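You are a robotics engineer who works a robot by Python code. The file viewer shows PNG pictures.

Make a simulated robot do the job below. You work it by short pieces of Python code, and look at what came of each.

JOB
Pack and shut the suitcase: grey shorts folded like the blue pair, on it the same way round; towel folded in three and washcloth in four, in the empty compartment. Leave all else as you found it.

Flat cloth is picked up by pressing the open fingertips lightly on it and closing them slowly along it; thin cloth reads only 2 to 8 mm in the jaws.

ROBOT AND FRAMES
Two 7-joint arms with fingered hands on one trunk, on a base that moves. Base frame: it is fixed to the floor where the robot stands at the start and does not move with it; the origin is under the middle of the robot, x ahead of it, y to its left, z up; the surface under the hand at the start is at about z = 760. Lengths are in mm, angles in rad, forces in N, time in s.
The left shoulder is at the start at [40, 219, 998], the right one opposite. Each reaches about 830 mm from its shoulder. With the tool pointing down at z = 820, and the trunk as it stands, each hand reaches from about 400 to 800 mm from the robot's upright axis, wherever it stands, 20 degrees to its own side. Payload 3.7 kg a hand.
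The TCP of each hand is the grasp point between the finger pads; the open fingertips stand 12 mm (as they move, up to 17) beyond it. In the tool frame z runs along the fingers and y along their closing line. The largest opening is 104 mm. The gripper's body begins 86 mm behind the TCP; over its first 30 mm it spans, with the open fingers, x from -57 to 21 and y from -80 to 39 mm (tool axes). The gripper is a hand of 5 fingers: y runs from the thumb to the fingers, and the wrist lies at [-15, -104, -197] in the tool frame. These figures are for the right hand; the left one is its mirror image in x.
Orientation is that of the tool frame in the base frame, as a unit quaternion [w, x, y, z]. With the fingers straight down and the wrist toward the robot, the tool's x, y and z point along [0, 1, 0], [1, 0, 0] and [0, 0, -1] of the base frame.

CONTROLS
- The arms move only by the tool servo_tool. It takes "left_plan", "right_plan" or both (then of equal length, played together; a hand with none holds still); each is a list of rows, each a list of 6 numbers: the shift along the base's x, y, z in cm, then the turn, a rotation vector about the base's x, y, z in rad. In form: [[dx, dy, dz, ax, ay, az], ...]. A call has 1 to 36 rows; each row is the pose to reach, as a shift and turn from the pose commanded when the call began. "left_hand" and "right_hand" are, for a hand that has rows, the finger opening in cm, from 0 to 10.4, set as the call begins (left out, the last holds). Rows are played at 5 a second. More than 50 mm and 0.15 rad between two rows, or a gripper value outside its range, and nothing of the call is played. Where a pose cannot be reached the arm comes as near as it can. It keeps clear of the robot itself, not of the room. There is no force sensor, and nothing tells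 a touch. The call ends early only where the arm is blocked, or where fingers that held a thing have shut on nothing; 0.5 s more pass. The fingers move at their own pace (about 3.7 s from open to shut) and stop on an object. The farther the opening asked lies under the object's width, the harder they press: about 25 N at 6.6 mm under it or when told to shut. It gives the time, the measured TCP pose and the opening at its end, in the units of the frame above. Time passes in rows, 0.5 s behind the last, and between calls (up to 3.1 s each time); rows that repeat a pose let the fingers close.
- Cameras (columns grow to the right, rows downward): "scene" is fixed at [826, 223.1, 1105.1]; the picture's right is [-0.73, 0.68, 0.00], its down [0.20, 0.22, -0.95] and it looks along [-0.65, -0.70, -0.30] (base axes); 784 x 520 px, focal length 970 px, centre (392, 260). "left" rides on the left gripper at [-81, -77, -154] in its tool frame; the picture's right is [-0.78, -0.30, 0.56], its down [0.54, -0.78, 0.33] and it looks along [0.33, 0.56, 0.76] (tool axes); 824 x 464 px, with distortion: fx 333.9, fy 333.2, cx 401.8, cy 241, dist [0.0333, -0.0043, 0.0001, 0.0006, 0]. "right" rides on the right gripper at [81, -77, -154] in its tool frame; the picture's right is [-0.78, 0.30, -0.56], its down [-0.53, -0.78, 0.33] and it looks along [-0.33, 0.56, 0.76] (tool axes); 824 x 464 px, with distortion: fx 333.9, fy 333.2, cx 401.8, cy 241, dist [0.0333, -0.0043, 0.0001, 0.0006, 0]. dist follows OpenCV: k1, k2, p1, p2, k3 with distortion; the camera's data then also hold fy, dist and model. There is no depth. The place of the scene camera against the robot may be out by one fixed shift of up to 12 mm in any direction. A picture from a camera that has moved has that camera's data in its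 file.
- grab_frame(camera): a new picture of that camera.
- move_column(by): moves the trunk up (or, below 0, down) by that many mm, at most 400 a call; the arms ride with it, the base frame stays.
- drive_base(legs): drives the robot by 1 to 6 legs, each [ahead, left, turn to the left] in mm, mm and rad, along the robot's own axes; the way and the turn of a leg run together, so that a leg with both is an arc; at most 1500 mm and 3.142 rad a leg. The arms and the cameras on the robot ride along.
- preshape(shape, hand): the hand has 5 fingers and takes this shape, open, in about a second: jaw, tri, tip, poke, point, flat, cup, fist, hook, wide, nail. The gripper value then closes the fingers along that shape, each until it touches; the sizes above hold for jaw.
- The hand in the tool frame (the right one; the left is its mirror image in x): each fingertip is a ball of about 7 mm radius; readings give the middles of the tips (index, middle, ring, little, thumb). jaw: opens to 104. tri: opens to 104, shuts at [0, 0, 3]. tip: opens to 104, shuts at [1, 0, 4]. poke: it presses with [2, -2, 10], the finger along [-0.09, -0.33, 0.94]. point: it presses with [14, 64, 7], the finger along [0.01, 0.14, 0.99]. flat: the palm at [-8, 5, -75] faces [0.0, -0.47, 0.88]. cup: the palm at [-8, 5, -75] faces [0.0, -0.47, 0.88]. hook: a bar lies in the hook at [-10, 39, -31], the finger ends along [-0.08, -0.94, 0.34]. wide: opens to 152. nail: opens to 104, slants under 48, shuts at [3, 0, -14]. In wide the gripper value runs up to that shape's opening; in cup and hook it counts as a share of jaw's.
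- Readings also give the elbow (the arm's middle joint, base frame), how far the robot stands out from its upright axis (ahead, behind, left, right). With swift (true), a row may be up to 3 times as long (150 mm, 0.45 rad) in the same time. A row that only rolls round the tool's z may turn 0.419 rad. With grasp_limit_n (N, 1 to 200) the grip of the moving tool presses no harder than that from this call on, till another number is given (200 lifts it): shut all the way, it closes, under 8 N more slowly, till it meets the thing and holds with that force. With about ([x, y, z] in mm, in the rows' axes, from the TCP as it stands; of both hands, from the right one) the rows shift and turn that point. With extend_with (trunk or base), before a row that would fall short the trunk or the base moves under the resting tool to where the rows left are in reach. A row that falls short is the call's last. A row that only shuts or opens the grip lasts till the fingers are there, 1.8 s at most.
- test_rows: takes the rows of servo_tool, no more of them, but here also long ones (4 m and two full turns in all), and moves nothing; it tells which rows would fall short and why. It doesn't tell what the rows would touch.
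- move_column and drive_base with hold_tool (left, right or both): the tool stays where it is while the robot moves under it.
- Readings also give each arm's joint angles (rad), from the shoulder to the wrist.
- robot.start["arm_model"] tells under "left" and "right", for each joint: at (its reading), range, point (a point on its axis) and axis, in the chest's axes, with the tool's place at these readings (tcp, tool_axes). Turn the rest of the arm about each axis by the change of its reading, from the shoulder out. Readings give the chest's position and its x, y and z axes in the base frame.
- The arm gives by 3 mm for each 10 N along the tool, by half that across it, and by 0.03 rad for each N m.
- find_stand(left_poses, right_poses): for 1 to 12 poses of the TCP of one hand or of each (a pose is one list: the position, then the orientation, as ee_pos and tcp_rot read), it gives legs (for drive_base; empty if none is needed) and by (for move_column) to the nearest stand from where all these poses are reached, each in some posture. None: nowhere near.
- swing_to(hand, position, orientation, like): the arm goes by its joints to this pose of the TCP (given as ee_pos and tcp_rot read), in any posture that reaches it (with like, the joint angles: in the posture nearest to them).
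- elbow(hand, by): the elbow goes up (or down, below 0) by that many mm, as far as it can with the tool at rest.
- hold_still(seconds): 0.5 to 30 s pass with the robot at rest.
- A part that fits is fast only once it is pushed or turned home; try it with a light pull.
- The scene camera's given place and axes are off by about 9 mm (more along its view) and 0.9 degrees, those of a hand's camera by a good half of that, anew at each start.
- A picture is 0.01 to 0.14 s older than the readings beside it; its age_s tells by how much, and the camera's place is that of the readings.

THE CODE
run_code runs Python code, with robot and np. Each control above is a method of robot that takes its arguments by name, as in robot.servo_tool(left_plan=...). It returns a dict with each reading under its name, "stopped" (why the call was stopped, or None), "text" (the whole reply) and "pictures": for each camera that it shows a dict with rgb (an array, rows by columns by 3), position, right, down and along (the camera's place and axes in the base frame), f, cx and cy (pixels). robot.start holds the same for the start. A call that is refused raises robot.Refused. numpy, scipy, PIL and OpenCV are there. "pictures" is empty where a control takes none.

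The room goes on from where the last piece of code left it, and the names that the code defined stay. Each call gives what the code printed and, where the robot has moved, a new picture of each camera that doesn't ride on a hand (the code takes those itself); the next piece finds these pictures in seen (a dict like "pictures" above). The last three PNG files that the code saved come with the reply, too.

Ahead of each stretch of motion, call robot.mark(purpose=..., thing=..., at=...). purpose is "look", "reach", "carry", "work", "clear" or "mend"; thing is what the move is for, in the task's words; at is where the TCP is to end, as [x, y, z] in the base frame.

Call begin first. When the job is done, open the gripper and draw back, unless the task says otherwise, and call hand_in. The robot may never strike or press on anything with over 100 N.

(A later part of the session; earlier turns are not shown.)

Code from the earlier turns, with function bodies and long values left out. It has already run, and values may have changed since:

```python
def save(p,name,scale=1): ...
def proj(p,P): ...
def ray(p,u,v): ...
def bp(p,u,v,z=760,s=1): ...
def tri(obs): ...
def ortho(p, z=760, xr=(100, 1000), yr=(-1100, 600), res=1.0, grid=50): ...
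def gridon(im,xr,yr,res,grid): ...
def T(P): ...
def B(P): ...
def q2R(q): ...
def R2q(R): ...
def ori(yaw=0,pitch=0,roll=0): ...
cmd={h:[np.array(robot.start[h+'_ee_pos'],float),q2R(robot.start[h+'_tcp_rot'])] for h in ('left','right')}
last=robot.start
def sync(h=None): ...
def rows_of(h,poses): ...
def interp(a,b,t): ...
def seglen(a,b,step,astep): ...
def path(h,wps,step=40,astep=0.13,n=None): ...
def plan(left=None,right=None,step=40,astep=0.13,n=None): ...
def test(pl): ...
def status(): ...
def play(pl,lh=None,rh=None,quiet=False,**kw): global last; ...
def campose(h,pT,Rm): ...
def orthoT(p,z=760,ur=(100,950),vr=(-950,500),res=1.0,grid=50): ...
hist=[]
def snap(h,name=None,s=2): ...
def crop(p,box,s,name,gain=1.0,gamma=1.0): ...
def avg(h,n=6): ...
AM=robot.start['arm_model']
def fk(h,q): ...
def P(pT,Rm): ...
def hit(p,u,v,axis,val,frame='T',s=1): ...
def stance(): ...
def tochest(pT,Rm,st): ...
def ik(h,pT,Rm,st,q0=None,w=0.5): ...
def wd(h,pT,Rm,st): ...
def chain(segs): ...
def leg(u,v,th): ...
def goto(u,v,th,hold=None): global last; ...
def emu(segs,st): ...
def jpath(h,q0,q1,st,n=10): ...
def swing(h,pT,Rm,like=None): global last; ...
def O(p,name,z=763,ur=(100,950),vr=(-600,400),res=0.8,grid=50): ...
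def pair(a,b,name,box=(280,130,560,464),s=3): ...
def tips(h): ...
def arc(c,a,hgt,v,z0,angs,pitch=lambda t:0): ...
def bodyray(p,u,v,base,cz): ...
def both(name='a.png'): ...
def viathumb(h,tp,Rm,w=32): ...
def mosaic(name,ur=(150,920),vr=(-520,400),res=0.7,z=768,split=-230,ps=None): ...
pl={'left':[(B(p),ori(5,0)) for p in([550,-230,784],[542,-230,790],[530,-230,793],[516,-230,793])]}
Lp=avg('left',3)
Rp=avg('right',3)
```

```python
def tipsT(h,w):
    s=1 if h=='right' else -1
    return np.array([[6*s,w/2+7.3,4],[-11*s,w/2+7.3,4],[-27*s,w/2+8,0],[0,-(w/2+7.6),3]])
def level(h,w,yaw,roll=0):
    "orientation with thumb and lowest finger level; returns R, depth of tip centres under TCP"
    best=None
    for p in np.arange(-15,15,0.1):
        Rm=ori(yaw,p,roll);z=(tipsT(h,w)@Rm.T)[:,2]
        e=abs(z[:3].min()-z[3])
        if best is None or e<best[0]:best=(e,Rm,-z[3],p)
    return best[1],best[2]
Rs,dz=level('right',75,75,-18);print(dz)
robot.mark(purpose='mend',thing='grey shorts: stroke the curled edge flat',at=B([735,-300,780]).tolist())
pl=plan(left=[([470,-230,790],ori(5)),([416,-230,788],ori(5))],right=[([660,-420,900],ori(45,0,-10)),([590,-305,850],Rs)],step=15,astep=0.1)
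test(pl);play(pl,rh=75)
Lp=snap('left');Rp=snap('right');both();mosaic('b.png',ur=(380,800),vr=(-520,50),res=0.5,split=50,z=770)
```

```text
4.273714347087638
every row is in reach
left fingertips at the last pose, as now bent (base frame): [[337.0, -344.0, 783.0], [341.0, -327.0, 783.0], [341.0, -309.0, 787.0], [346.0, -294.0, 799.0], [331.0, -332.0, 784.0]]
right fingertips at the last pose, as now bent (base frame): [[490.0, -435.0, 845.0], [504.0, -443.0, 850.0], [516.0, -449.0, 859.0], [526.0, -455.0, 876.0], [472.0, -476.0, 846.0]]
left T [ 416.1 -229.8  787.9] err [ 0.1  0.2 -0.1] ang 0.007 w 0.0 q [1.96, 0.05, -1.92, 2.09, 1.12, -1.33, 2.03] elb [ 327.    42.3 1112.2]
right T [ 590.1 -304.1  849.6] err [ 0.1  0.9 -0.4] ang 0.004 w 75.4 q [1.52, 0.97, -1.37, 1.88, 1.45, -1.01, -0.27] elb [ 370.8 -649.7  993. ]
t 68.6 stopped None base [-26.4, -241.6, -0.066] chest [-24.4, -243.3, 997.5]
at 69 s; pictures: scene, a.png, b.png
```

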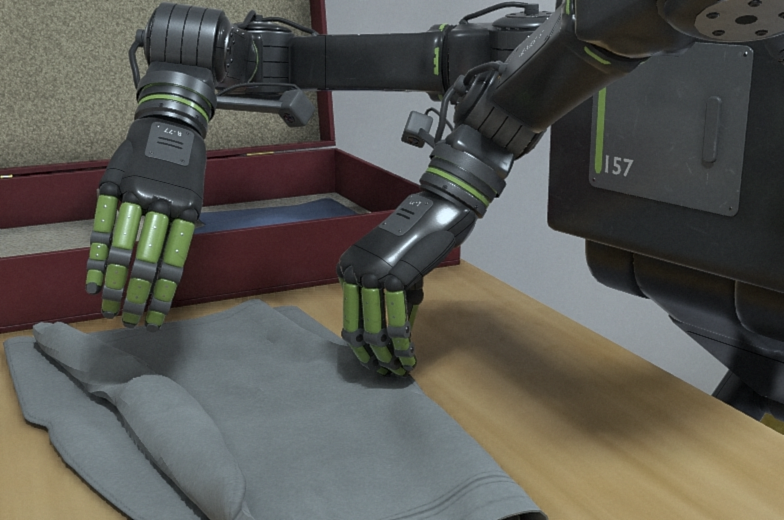

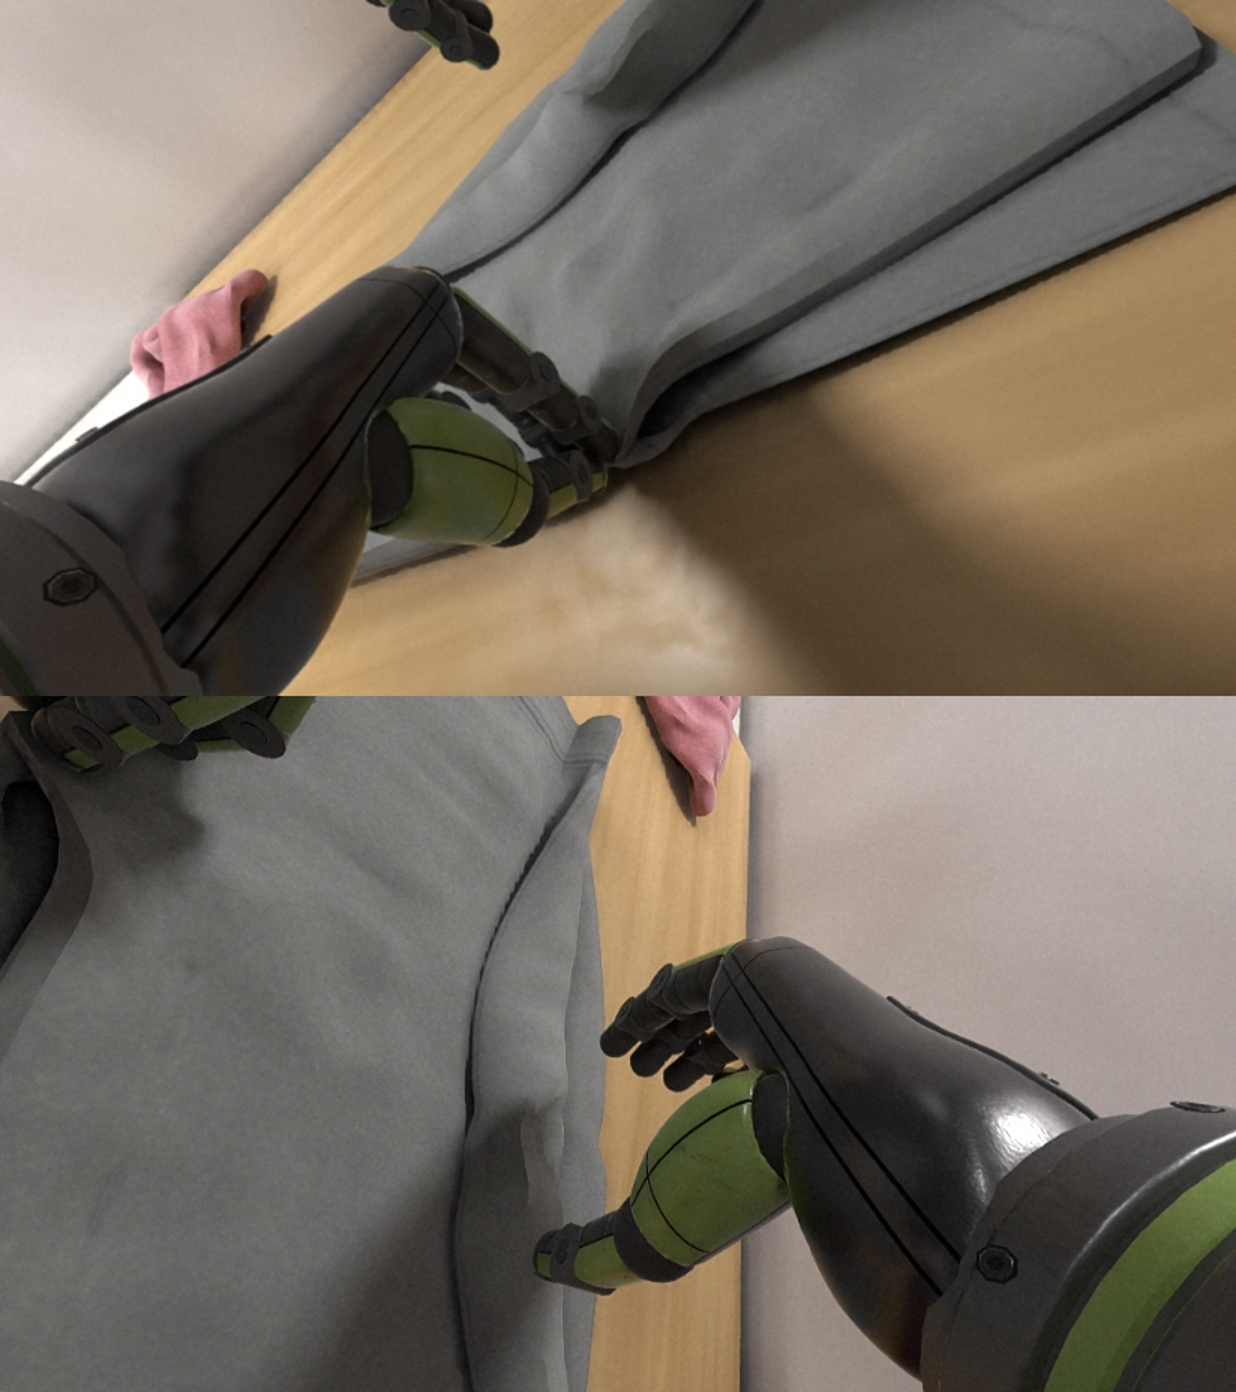

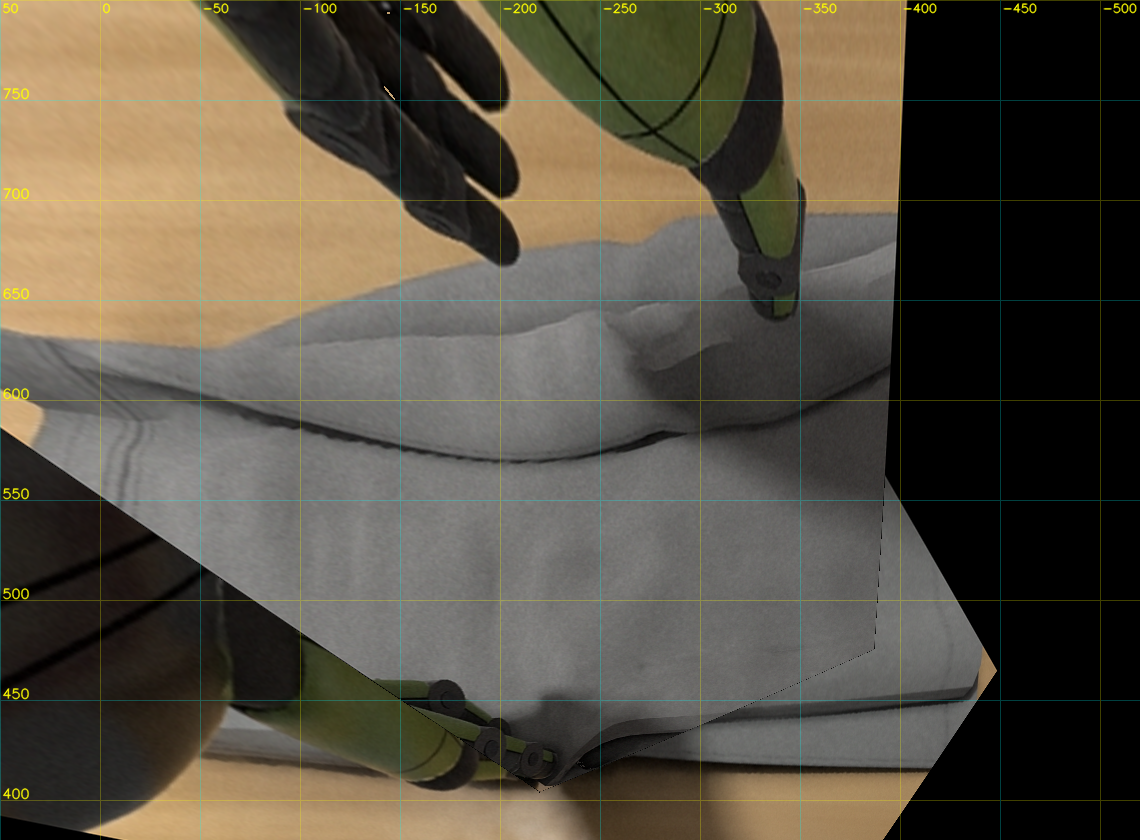

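```python
Rs,dz=level('right',75,88,-12)
z=776.5+dz
pl=plan(right=[([558,-268,810],Rs)],step=25,astep=0.1)
pl['right']+=[(B([556,-268,zz]),Rs) for zz in(792,z+2,z)]
pl['right']+=[(B([u,-268,z]),Rs) for u in np.arange(566,661,10)]
test(pl);play(pl)
print(tips('right'))
Lp=snap('left');Rp=snap('right');both()
```

```text
every row is in reach
right fingertips at the last pose, as now bent (base frame): [[565.0, -395.0, 776.0], [581.0, -399.0, 780.0], [595.0, -404.0, 787.0], [607.0, -407.0, 804.0], [543.0, -483.0, 776.0]]
left T [ 416.2 -229.9  788.3] err [0.2 0.1 0.3] ang 0.004 w 0.0 q [1.97, 0.04, -1.92, 2.09, 1.14, -1.33, 2.03] elb [ 325.9   39.7 1114. ]
right T [ 655.7 -267.4  781. ] err [-0.3  0.6  0.4] ang 0.004 w 76.3 q [1.41, 0.7, -1.38, 1.35, 1.77, -1.01, -0.87] elb [ 412.8 -579.1  961. ]
t 72.3 stopped None base [-26.4, -241.6, -0.066] chest [-24.0, -243.2, 997.0]
[[ 651.9 -222.5  777.1]
 [ 668.7 -222.   780.4]
 [ 682.4 -224.1  788.1]
 [ 695.6 -222.7  805. ]
 [ 655.4 -312.8  777.2]]
at 72 s; pictures: scene, a.png
```

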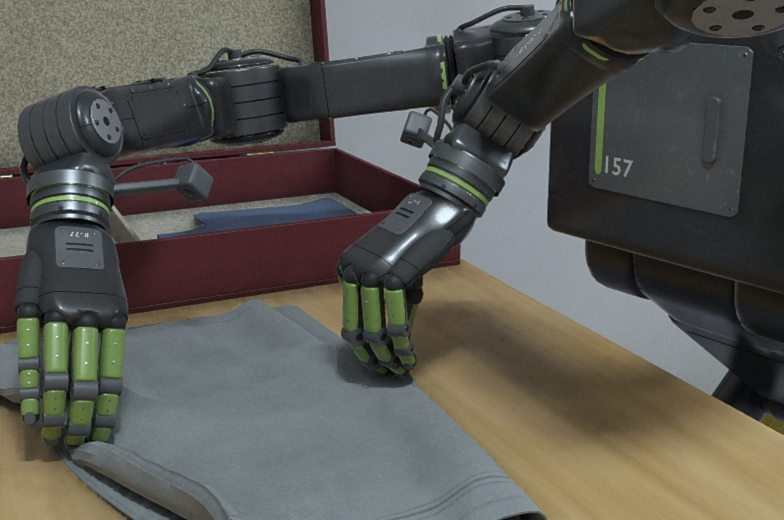

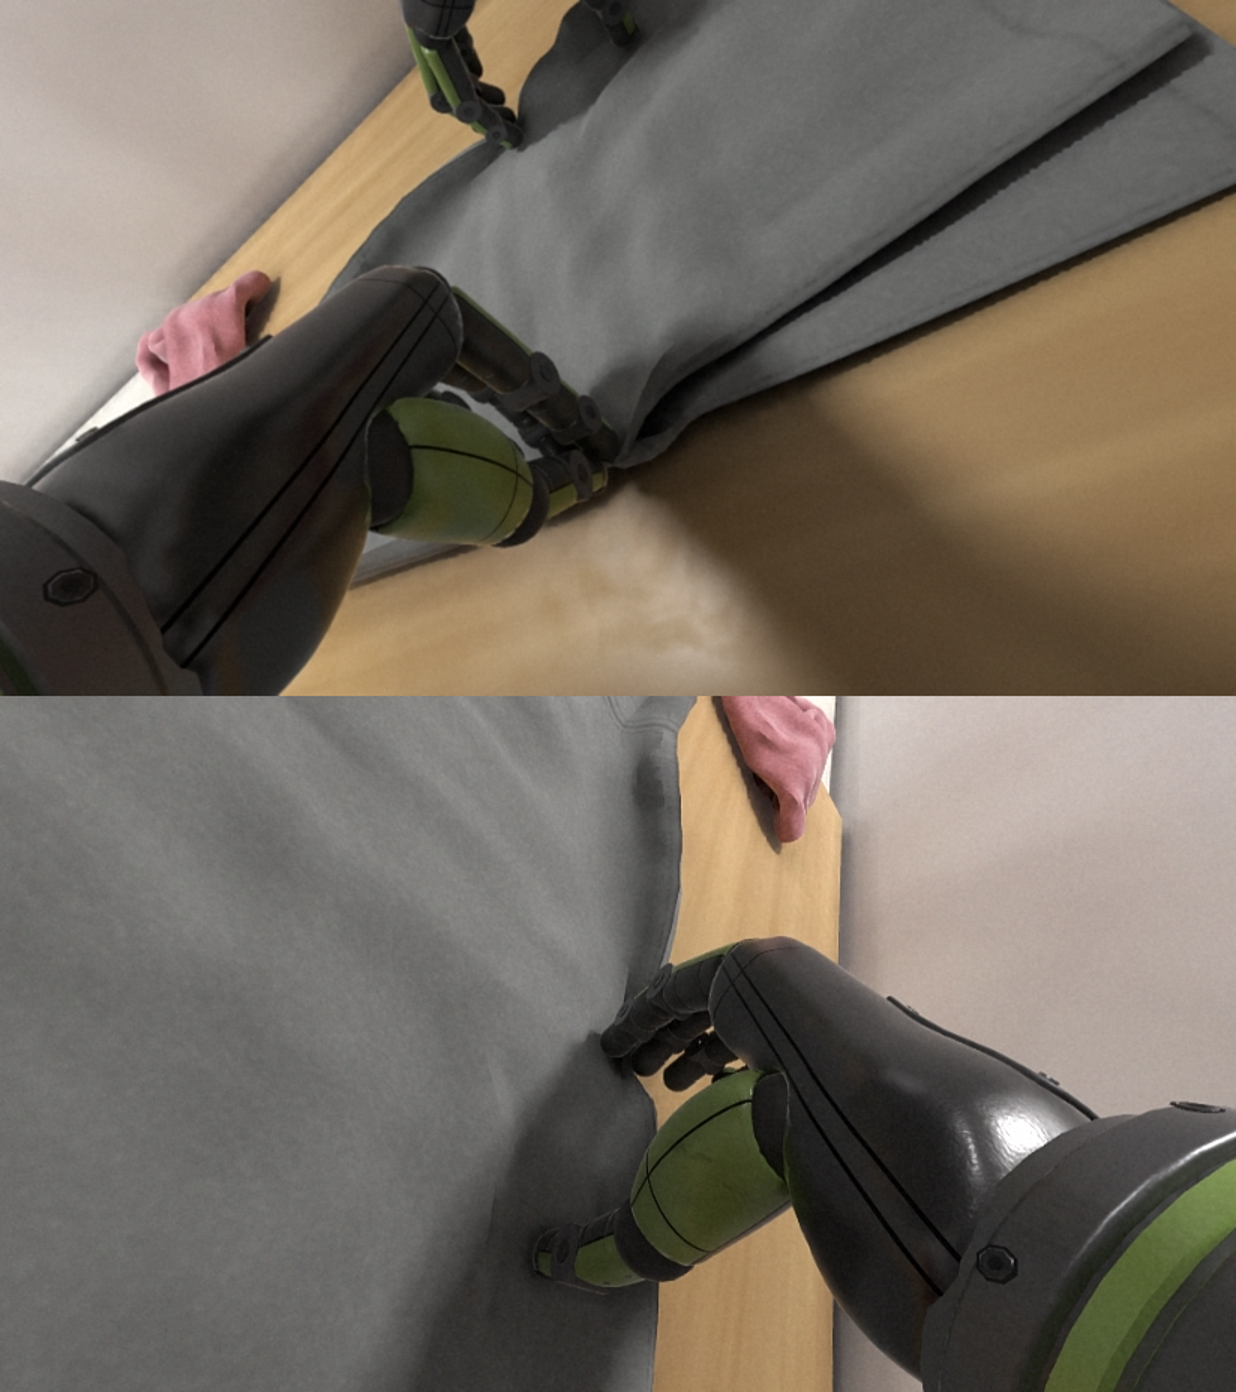

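```python
pl={'right':[(B([u,-268,zz]),Rs) for u,zz in[(666,z),(677,z),(688,z),(700,z+1),(710,z+8),(712,z+30),(700,z+60),(680,z+85)]]}
test(pl);play(pl)
Lp=snap('left');Rp=snap('right');both();mosaic('b.png',ur=(380,800),vr=(-520,80),res=0.5,split=80,z=768)
```

```text
every row is in reach
right fingertips at the last pose, as now bent (base frame): [[588.0, -402.0, 861.0], [604.0, -406.0, 865.0], [618.0, -411.0, 872.0], [630.0, -414.0, 889.0], [566.0, -489.0, 861.0]]
left T [ 416.1 -230.   788.2] err [ 0.1 -0.   0.2] ang 0.004 w 0.0 q [1.97, 0.04, -1.92, 2.09, 1.13, -1.33, 2.03] elb [ 325.9   39.7 1114. ]
right T [ 679.9 -267.7  865.5] err [-0.1  0.3 -0.1] ang 0.003 w 76.0 q [1.56, 0.63, -1.33, 1.18, 1.83, -1.18, -0.89] elb [ 425.  -556.9  999.9]
t 74.6 stopped None base [-26.4, -241.6, -0.066] chest [-24.0, -243.3, 997.2]
at 75 s; pictures: scene, a.png, b.png
```

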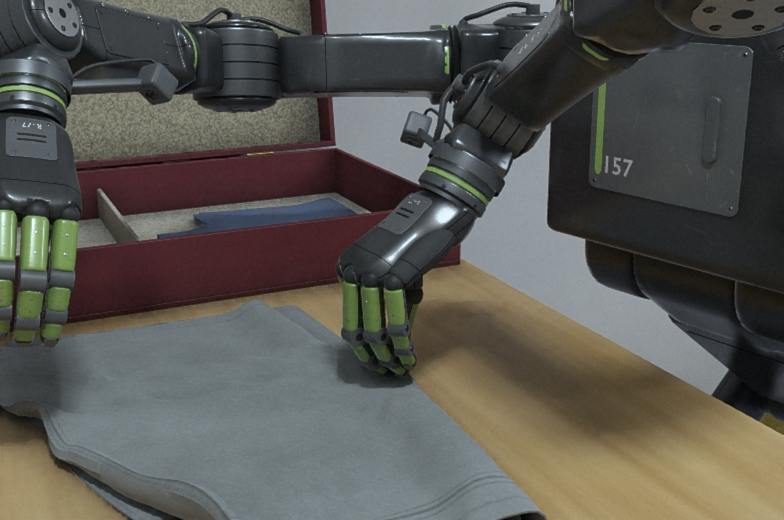

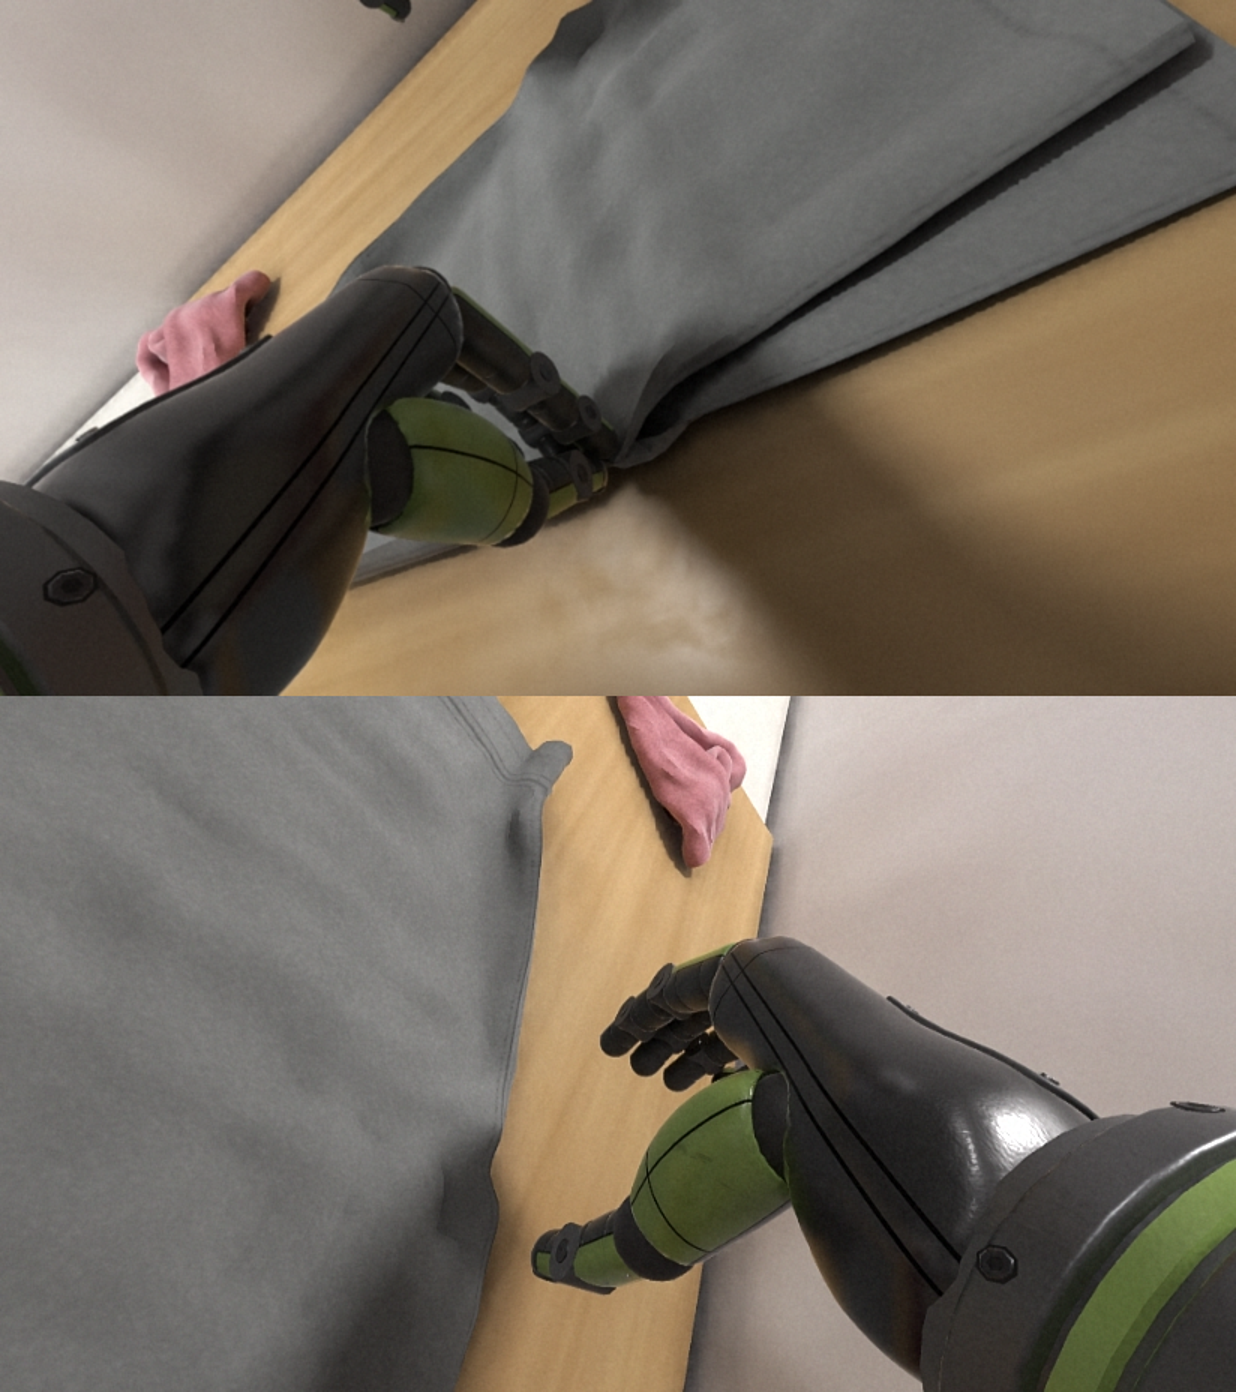

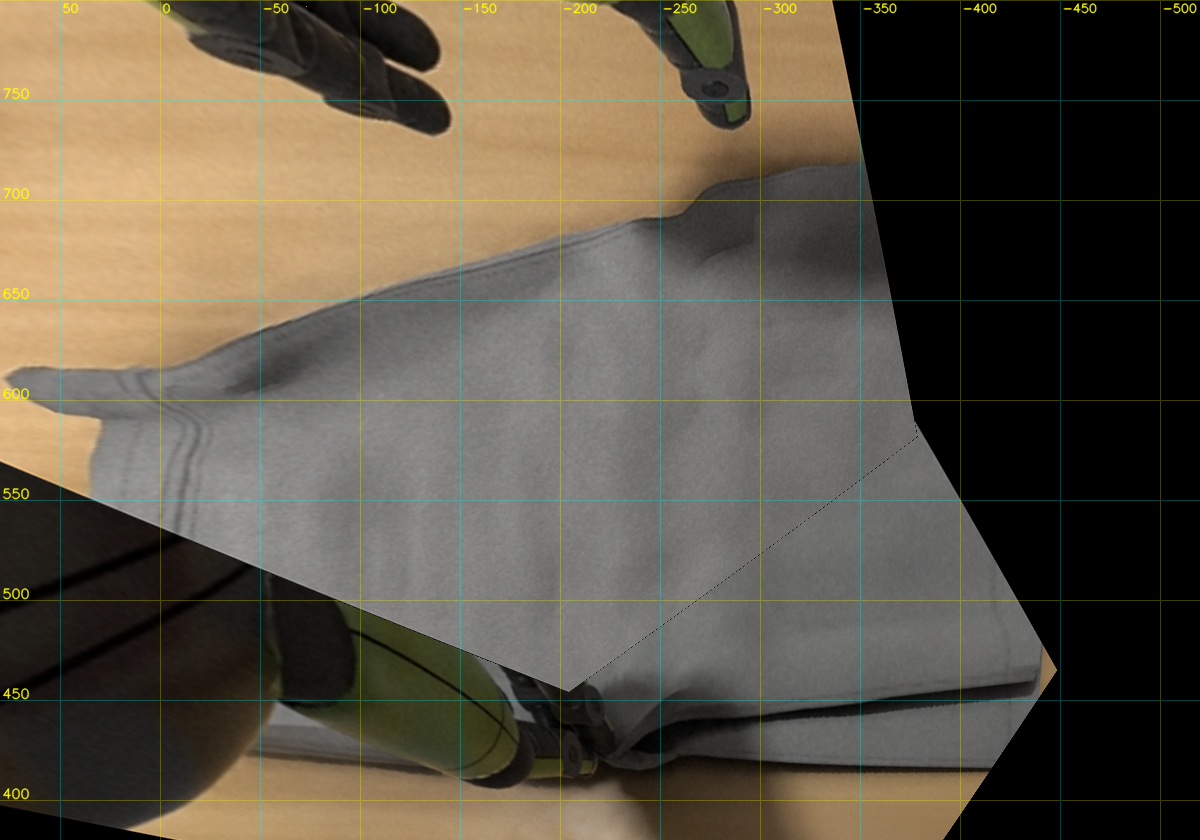

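```python
robot.mark(purpose='reach',thing='grey shorts: outer edge at the cross fold',at=B([653,-228,776]).tolist())
Rg=ori(90,1)
pl=plan(right=[([655,-231,815],Rg)],step=18,astep=0.08)
pl['right']+=[(B([653,-228,zz]),Rg) for zz in(797,785,778,774)]
test(pl);play(pl,rh=55)
print(tips('right'))
Rp=snap('right');crop(Rp,(230,150,520,420),3,'a.png',gain=1.6)
play({'right':[(B([653,-228,774]),Rg)]*11},rh=0)
print(tips('right'))
Lp=snap('left');Rp=snap('right');crop(Rp,(230,150,520,420),3,'b.png',gain=1.6)
```

```text
every row is in reach
right fingertips at the last pose, as now bent (base frame): [[571.0, -356.0, 771.0], [587.0, -359.0, 771.0], [603.0, -364.0, 775.0], [618.0, -368.0, 789.0], [552.0, -444.0, 770.0]]
left T [ 415.6 -230.2  788.7] err [-0.4 -0.2  0.7] ang 0.004 w 0.0 q [1.97, 0.04, -1.92, 2.08, 1.14, -1.33, 2.03] elb [ 326.2   39.  1114. ]
right T [ 653.1 -226.5  778.7] err [0.1 1.5 4.7] ang 0.004 w 54.8 q [1.43, 0.49, -1.36, 1.03, 1.9, -1.2, -0.93] elb [ 434.9 -514.5  961.1]
t 76.4 stopped None base [-26.3, -241.6, -0.066] chest [-24.5, -242.7, 996.5]
[[ 647.2 -192.8  774.8]
 [ 664.5 -191.7  775.8]
 [ 679.9 -191.2  779.7]
 [ 696.2 -189.4  791.9]
 [ 653.1 -262.2  775.3]]
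left T [ 415.9 -230.1  788.5] err [-0.1 -0.1  0.5] ang 0.004 w 0.0 q [1.97, 0.04, -1.92, 2.08, 1.14, -1.33, 2.03] elb [ 325.7   39.7 1114. ]
right T [ 652.8 -226.7  779.5] err [-0.2  1.3  5.5] ang 0.004 w 0.9 q [1.44, 0.49, -1.36, 1.03, 1.91, -1.2, -0.93] elb [ 435.  -514.6  962. ]
t 81.1 stopped None base [-26.4, -241.6, -0.066] chest [-24.9, -242.8, 996.4]
[[ 647.6 -226.2  776.3]
 [ 662.8 -226.2  775.9]
 [ 680.  -226.8  779.5]
 [ 695.3 -224.9  793.3]
 [ 651.8 -246.8  777.2]]
at 81 s; pictures: scene, a.png, b.png
```

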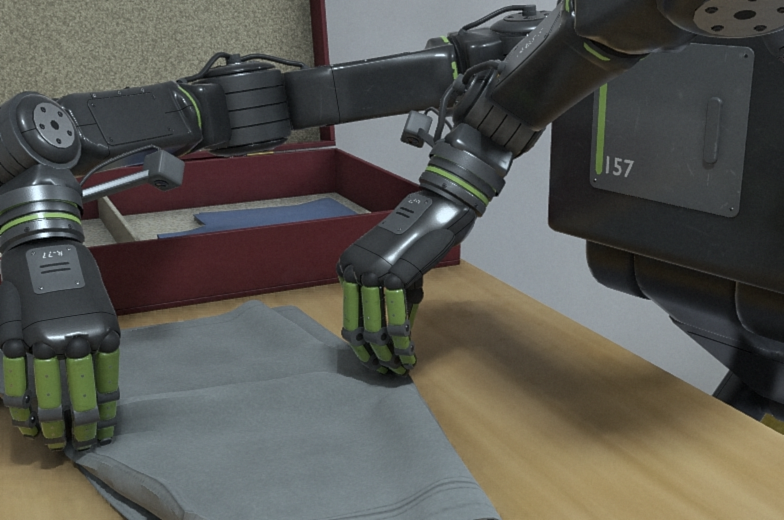

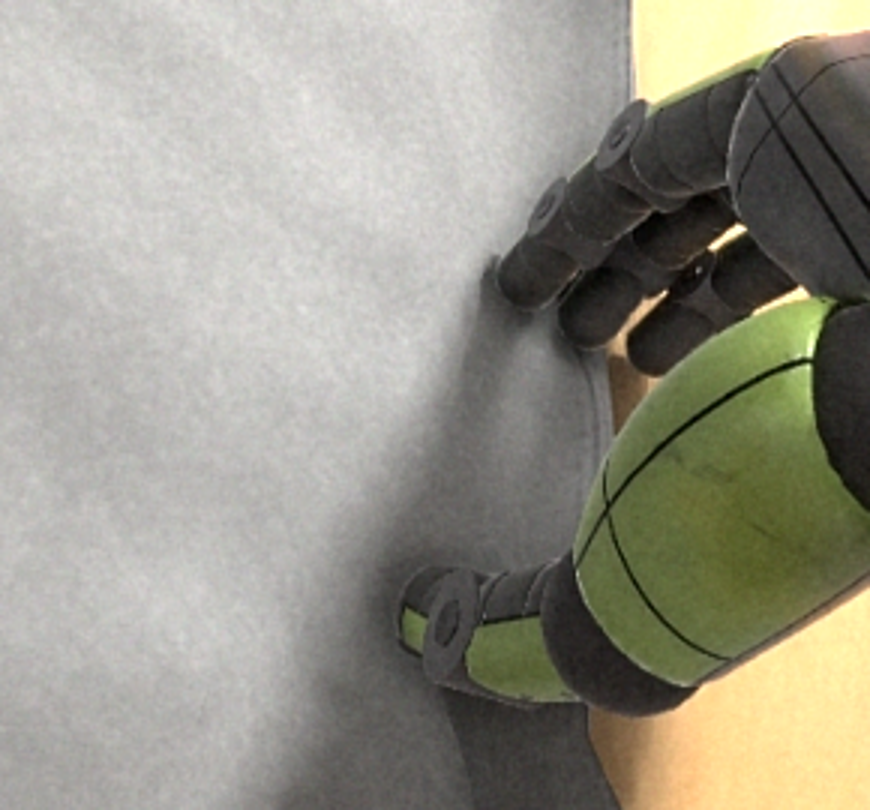

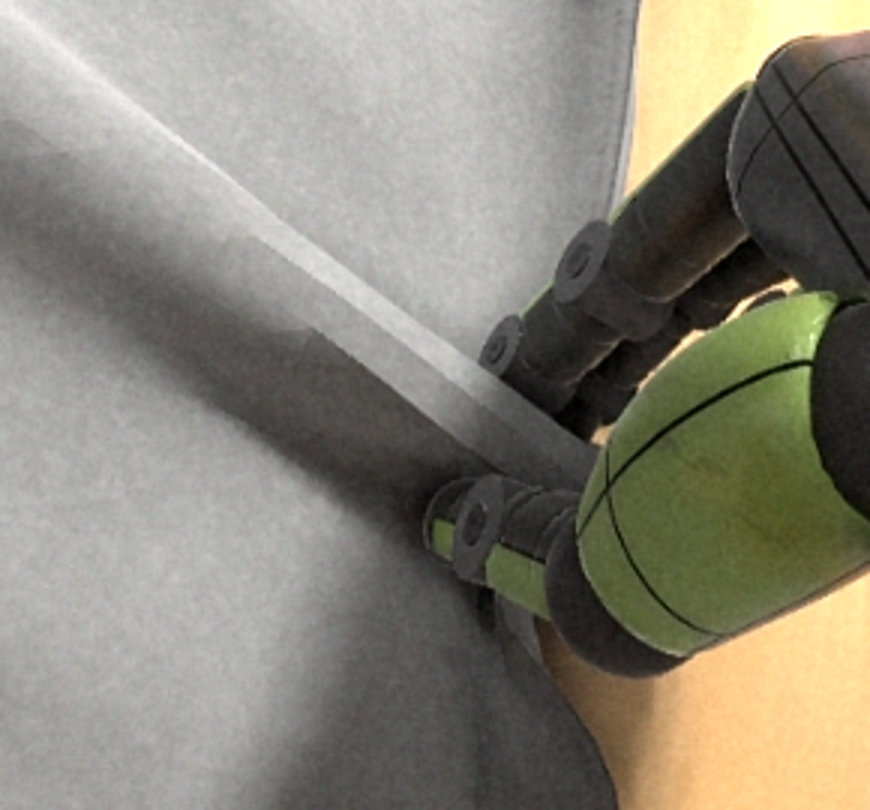

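```python
robot.mark(purpose='work',thing='grey shorts: lift at the cross fold so both halves hang together',at=B([640,-230,1100]).tolist())
pl=plan(left=[([416,-230,890],ori(5))],right=[([653,-230,890],Rg)],step=18)
test(pl);play(pl)
Lp=snap('left');Rp=snap('right');both()
```

```text
every row is in reach
left fingertips at the last pose, as now bent (base frame): [[337.0, -344.0, 885.0], [342.0, -327.0, 885.0], [341.0, -309.0, 889.0], [346.0, -294.0, 901.0], [331.0, -332.0, 886.0]]
right fingertips at the last pose, as now bent (base frame): [[558.0, -400.0, 887.0], [574.0, -403.0, 886.0], [590.0, -409.0, 890.0], [606.0, -412.0, 903.0], [557.0, -420.0, 887.0]]
left T [ 415.6 -229.4  889.1] err [-0.4  0.6 -0.9] ang 0.003 w 0.0 q [2.13, 0.13, -1.72, 2.04, 1.4, -1.4, 1.84] elb [ 296.1   59.5 1165.1]
right T [ 653.3 -229.2  889.7] err [ 0.3  0.8 -0.3] ang 0.003 w 0.0 q [1.61, 0.47, -1.31, 0.98, 1.94, -1.37, -0.84] elb [ 438.5 -508.3 1016.9]
t 83.7 stopped None base [-26.4, -241.6, -0.066] chest [-23.4, -242.7, 997.9]
at 84 s; pictures: scene, a.png
```

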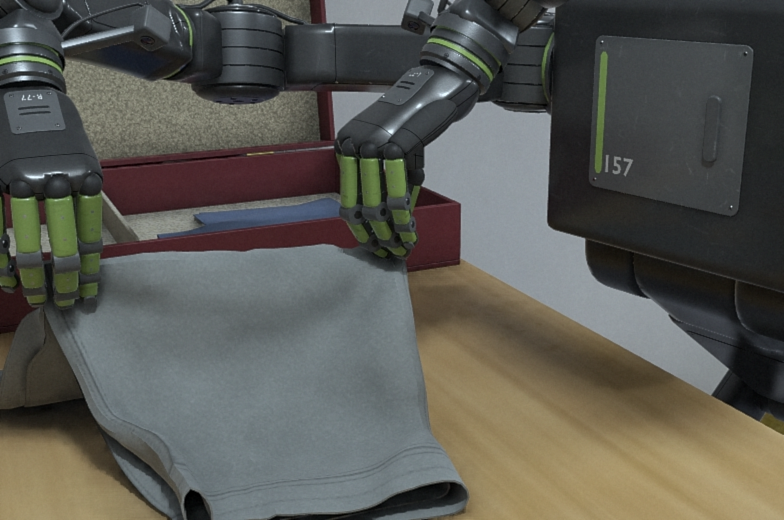

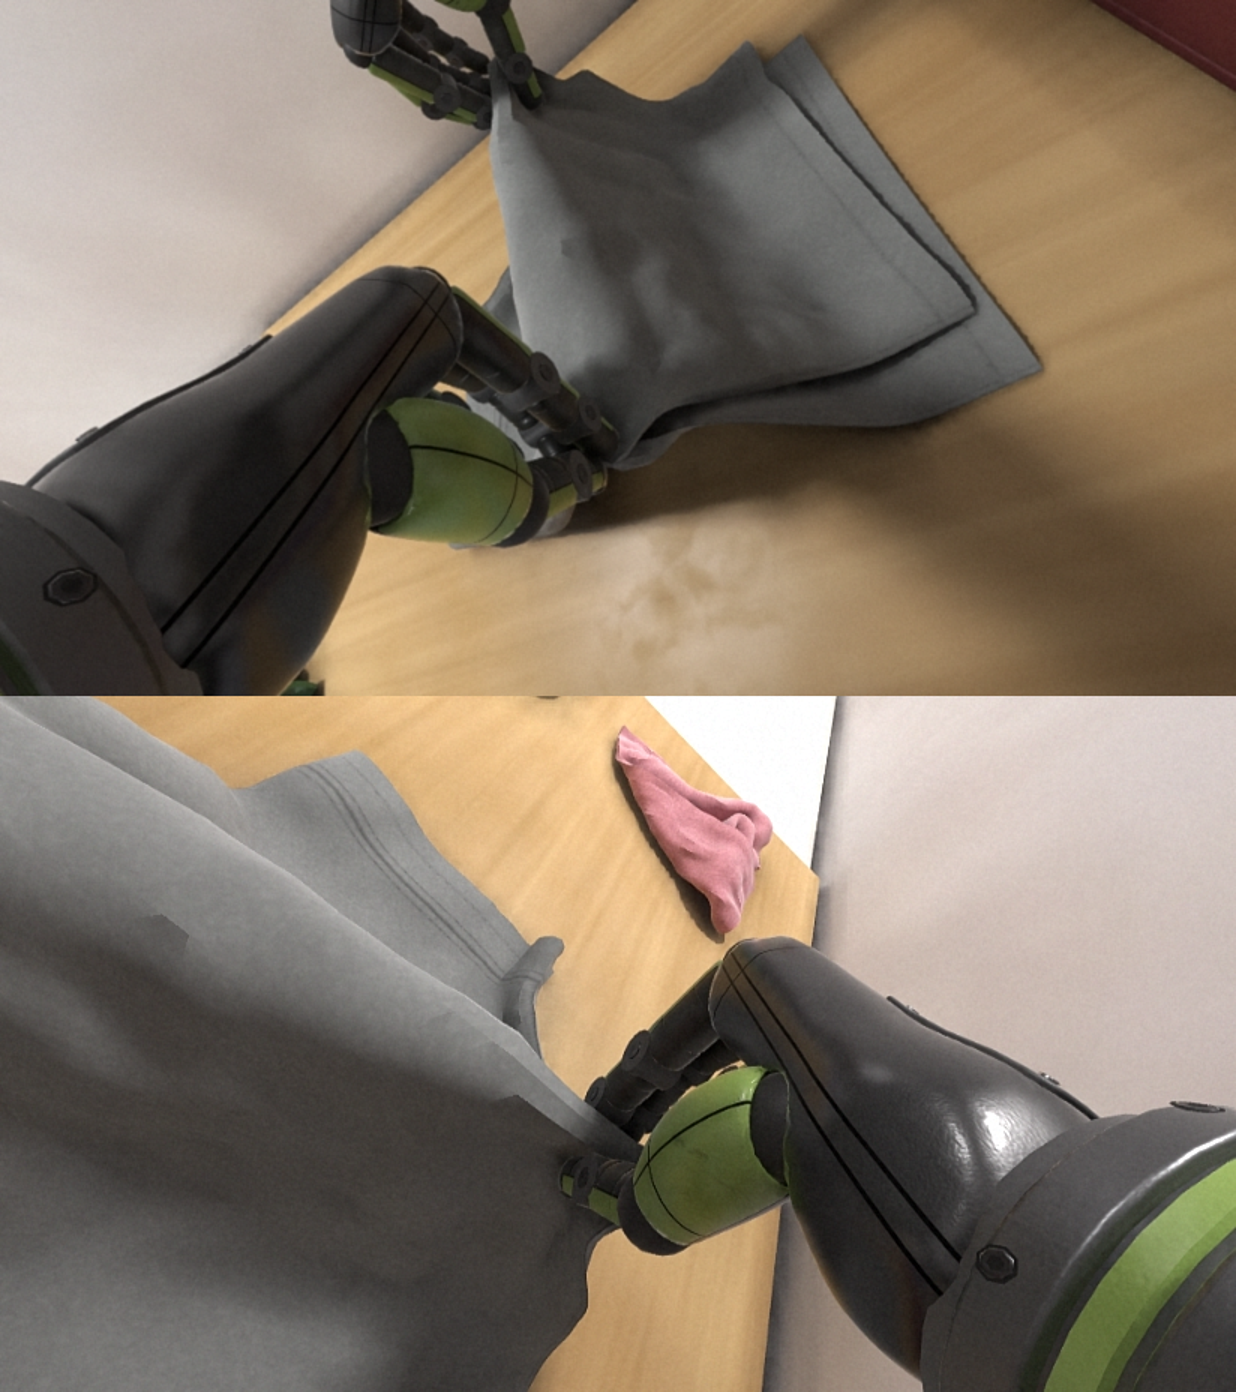

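```python
def pairpose(c,ang,z,half=118.5,lp=0,rp=0):
    "pair centre c=(u,v); ang = turn since pick-up (deg)"
    d=np.array([np.cos(np.radians(ang)),np.sin(np.radians(ang))])*half
    return dict(left=([c[0]-d[0],c[1]-d[1],z],ori(5+ang,0,lp)),right=([c[0]+d[0],c[1]+d[1],z],ori(90+ang,1+rp)))
lay=[pairpose((500,-667),-90,1140),pairpose((500,-667),-90,1060),pairpose((365,-667),-90,930),pairpose((232,-667),-90,800,rp=-20)]
def evalst(st,segs,q0=None,show=False):
    worst=0;out=[]
    for h in segs[0]:
        q=(q0 or {}).get(h,last[h+'_joint angles']);rg=np.array(AM[h]['range'])
        for s in segs:
            q,e,pts=ik(h,*s[h],st,q);m=np.minimum(q-rg[:,0],rg[:,1]-q).min()
            if show:print(h,np.round(q,2).tolist(),'e',round(e,1),'elb',pts[3],'wd',round(wd(h,*s[h],st)))
            out.append((e,m,pts[3][1]))
    o=np.array(out);return o[:,0].max(),o[:,1].min(),o[:,2].min()
for st in [(-50,-420,-28,1117),(-30,-420,-35,1117),(-60,-480,-25,1117),(-40,-400,-30,1150),(-60,-450,-20,1117)]:
    print(st,np.round(evalst(st,lay),2).tolist())
evalst((-50,-420,-28,1117),lay,show=True)
emu(lay,(-50,-420,-28,1117))
```

```text
(-50, -420, -28, 1117) [0.01, 0.18, -939.79]
(-30, -420, -35, 1117) [0.0, 0.06, -930.06]
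(-60, -480, -25, 1117) [0.01, 0.09, -992.69]
(-40, -400, -30, 1150) [0.0, 0.25, -917.26]
(-60, -450, -20, 1117) [0.01, 0.22, -976.08]
left [1.84, 0.63, -1.27, 1.29, 1.84, -1.45, -0.25] e 0.0 elb [ 395.2 -211.7 1194.6] wd 513
left [1.7, 0.71, -1.31, 1.45, 1.78, -1.3, -0.23] e 0.0 elb [ 399.7 -189.7 1154.2] wd 484
left [1.45, 0.84, -1.39, 2.07, 1.39, -1.06, 0.26] e 0.0 elb [ 392.3 -152.4 1093.6] wd 346
left [1.03, 0.69, -1.52, 2.34, 0.67, -1.13, 0.7] e 0.0 elb [ 371.3 -182.   985.4] wd 277
right [1.92, 0.22, -1.48, 0.78, 1.63, -1.27, 0.11] e 0.0 elb [ 118.8 -811.6 1228.9] wd 581
right [1.8, 0.32, -1.53, 1.0, 1.56, -1.14, 0.23] e 0.0 elb [ 108.8 -841.4 1190.2] wd 556
right [1.61, 0.79, -1.61, 1.8, 1.23, -1.0, 0.63] e 0.0 elb [  -7.2 -928.  1128.2] wd 412
right [1.47, 0.93, -1.77, 1.97, 1.21, -1.07, 0.65] e 0.0 elb [ -50.5 -939.8 1093.3] wd 371
(-50, -420, -28, 1117) ['every row is in reach']
at 84 s; pictures: scene
```

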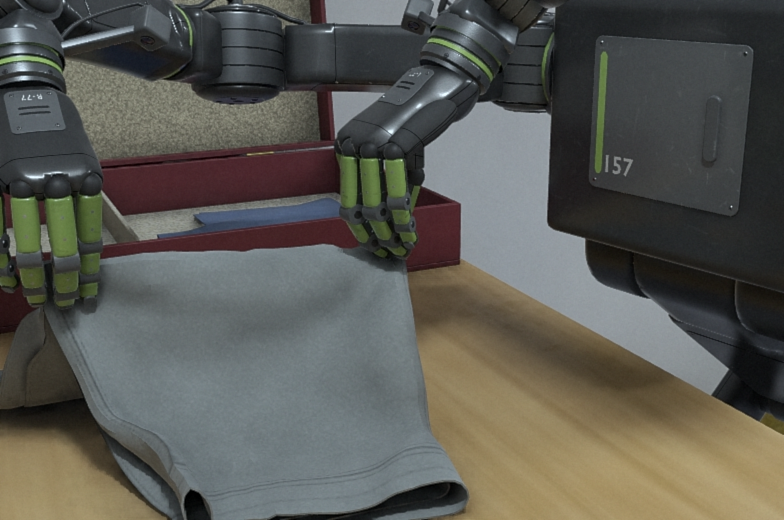

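```python
for i,(h,p) in enumerate(hist[:12]): print(i,h,T(p['position']))
p=[p for h,p in hist if h=='right' and abs(T(p['position'])[2]-1125)<8 and T(p['position'])[0]<420][0]
for uu in(895,915):print(hit(p,1440,526,0,uu,s=2),hit(p,1640,481,0,uu,s=2))
for st in [(-20,-370,-25,1150),(-20,-360,-20,1150),(-30,-380,-28,1150),(-20,-350,-28,1170)]:
    print(st,np.round(evalst(st,lay),2).tolist())
evalst((-20,-360,-24,1150),lay,show=True)
```

```text
0 left [ 368.    75.2 1295.6]
1 right [ 337.6 -543.5 1277. ]
2 right [ 238.1 -378.4 1219.3]
3 left [ 307.9  -65.8 1046.2]
4 right [ 188.  -328.9 1105.2]
5 left [305.2 -62.8 928.6]
6 right [ 178.4 -337.9  929. ]
7 left [315.7 -62.8 926. ]
8 right [ 186.9 -337.   926.6]
9 left [ 434.5  -63.7 1036.3]
10 right [ 394.9 -338.5 1123.8]
11 left [ 431.9  -64.4 1037.2]
[  895.  -1032.7   957.7] [  895.  -1030.1  1077.8]
[  915.  -1060.5   951.1] [  915.  -1057.8  1076. ]
(-20, -370, -25, 1150) [0.01, 0.36, -898.57]
(-20, -360, -20, 1150) [0.01, 0.45, -893.64]
(-30, -380, -28, 1150) [0.01, 0.31, -903.32]
(-20, -350, -28, 1170) [0.01, 0.43, -873.72]
left [1.79, 0.42, -1.31, 1.26, 1.78, -1.34, -0.17] e 0.0 elb [ 415.3 -189.2 1221.2] wd 517
left [1.66, 0.48, -1.36, 1.39, 1.7, -1.2, -0.15] e 0.0 elb [ 422.3 -172.6 1179.9] wd 494
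left [1.4, 0.54, -1.45, 1.94, 1.22, -1.05, 0.38] e 0.0 elb [ 419.9 -154.7 1105.1] wd 378
left [1.02, 0.38, -1.6, 2.11, 0.59, -1.13, 0.74] e 0.0 elb [ 380.6 -186.8  990.8] wd 336
right [1.85, 0.53, -1.43, 1.05, 1.56, -1.27, 0.13] e 0.0 elb [ 118.1 -815.6 1231.2] wd 549
right [1.72, 0.6, -1.47, 1.19, 1.49, -1.13, 0.2] e 0.0 elb [ 107.2 -833.1 1192.9] wd 528
right [1.49, 1.06, -1.56, 1.85, 1.24, -0.92, 0.47] e 0.0 elb [ -22.8 -887.9 1138.8] wd 401
right [1.33, 1.18, -1.72, 1.95, 1.19, -0.97, 0.46] e 0.0 elb [ -65.6 -890.  1115.3] wd 375
at 84 s; pictures: none, as the robot has not moved
```

```python
def column(by,hold=None):
    global last
    kw={'hold_tool':hold} if hold else {}
    last=robot.move_column(by=by,**kw);sync();status()
def restance(seg,st_from,st_to):
    "the poses that, held at st_to, become seg after riding to st_from"
    d={}
    for h,(p,Rm) in seg.items():
        pc,Rr,_,_=tochest(p,Rm,st_from);_,_,Rc,c=tochest(p,Rm,st_to)
        d[h]=(T(Rc@pc+c),Rc@Rr)
    return d
robot.mark(purpose='carry',thing='grey shorts',at=B([232,-785,800]).tolist())
column(150)
cur=stance();stF=(-20,-360,-24,cur[3])
s=restance(pairpose((490,-667),-90,1150),stF,cur);print({h:s[h][0] for h in s})
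cL,cR=T(cmd['left'][0]),T(cmd['right'][0]);c0=(cL+cR)/2;c1=(s['left'][0]+s['right'][0])/2
angF=-90-(stF[2]-cur[2])
N=22;pl={'left':[],'right':[]}
for i in range(1,N+1):
    t=i/N;e=t*t*(3-2*t)
    pp=pairpose(c0[:2]+(c1-c0)[:2]*e,angF*e,c0[2]+(1150-c0[2])*min(1,t*2))
    for h in pl:pl[h].append((B(pp[h][0]),pp[h][1]))
test(pl);play(pl)
Lp=snap('left');Rp=snap('right');both()
```

```text
left T [ 415.7 -229.6 1037.6] err [0. 0. 0.] ang 0.000 w 0.0 q [2.14, 0.12, -1.72, 2.05, 1.4, -1.4, 1.84] elb [ 295.2   59.2 1315.9]
right T [ 653.8 -229.8 1038.2] err [0. 0. 0.] ang 0.000 w 0.0 q [1.62, 0.47, -1.33, 0.99, 1.95, -1.37, -0.84] elb [ 437.5 -509.8 1167. ]
t 86.1 stopped None base [-26.3, -241.6, -0.066] chest [-22.0, -243.3, 1147.1]
{'left': array([ 564.3,  -89.2, 1150. ]), 'right': array([ 704.7, -280.2, 1150. ])}
every row is in reach
left fingertips at the last pose, as now bent (base frame): [[512.0, -248.0, 1148.0], [528.0, -243.0, 1147.0], [543.0, -230.0, 1152.0], [557.0, -226.0, 1164.0], [518.0, -237.0, 1150.0]]
right fingertips at the last pose, as now bent (base frame): [[598.0, -458.0, 1148.0], [603.0, -473.0, 1147.0], [608.0, -489.0, 1151.0], [615.0, -504.0, 1165.0], [581.0, -469.0, 1149.0]]
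left T [ 564.3  -89.5 1151.5] err [-0.  -0.3  1.5] ang 0.008 w 0.0 q [1.9, 0.45, -1.42, 1.3, 1.88, -1.29, -0.14] elb [ 281.8  159.4 1244.9]
right T [ 704.5 -279.5 1150.8] err [-0.1  0.7  0.8] ang 0.005 w 0.0 q [1.92, 0.55, -1.51, 1.1, 1.63, -1.26, 0.16] elb [ 415.1 -536.9 1245.1]
t 91.0 stopped None base [-26.4, -241.6, -0.066] chest [-21.8, -242.6, 1146.5]
at 91 s; pictures: scene, a.png
```

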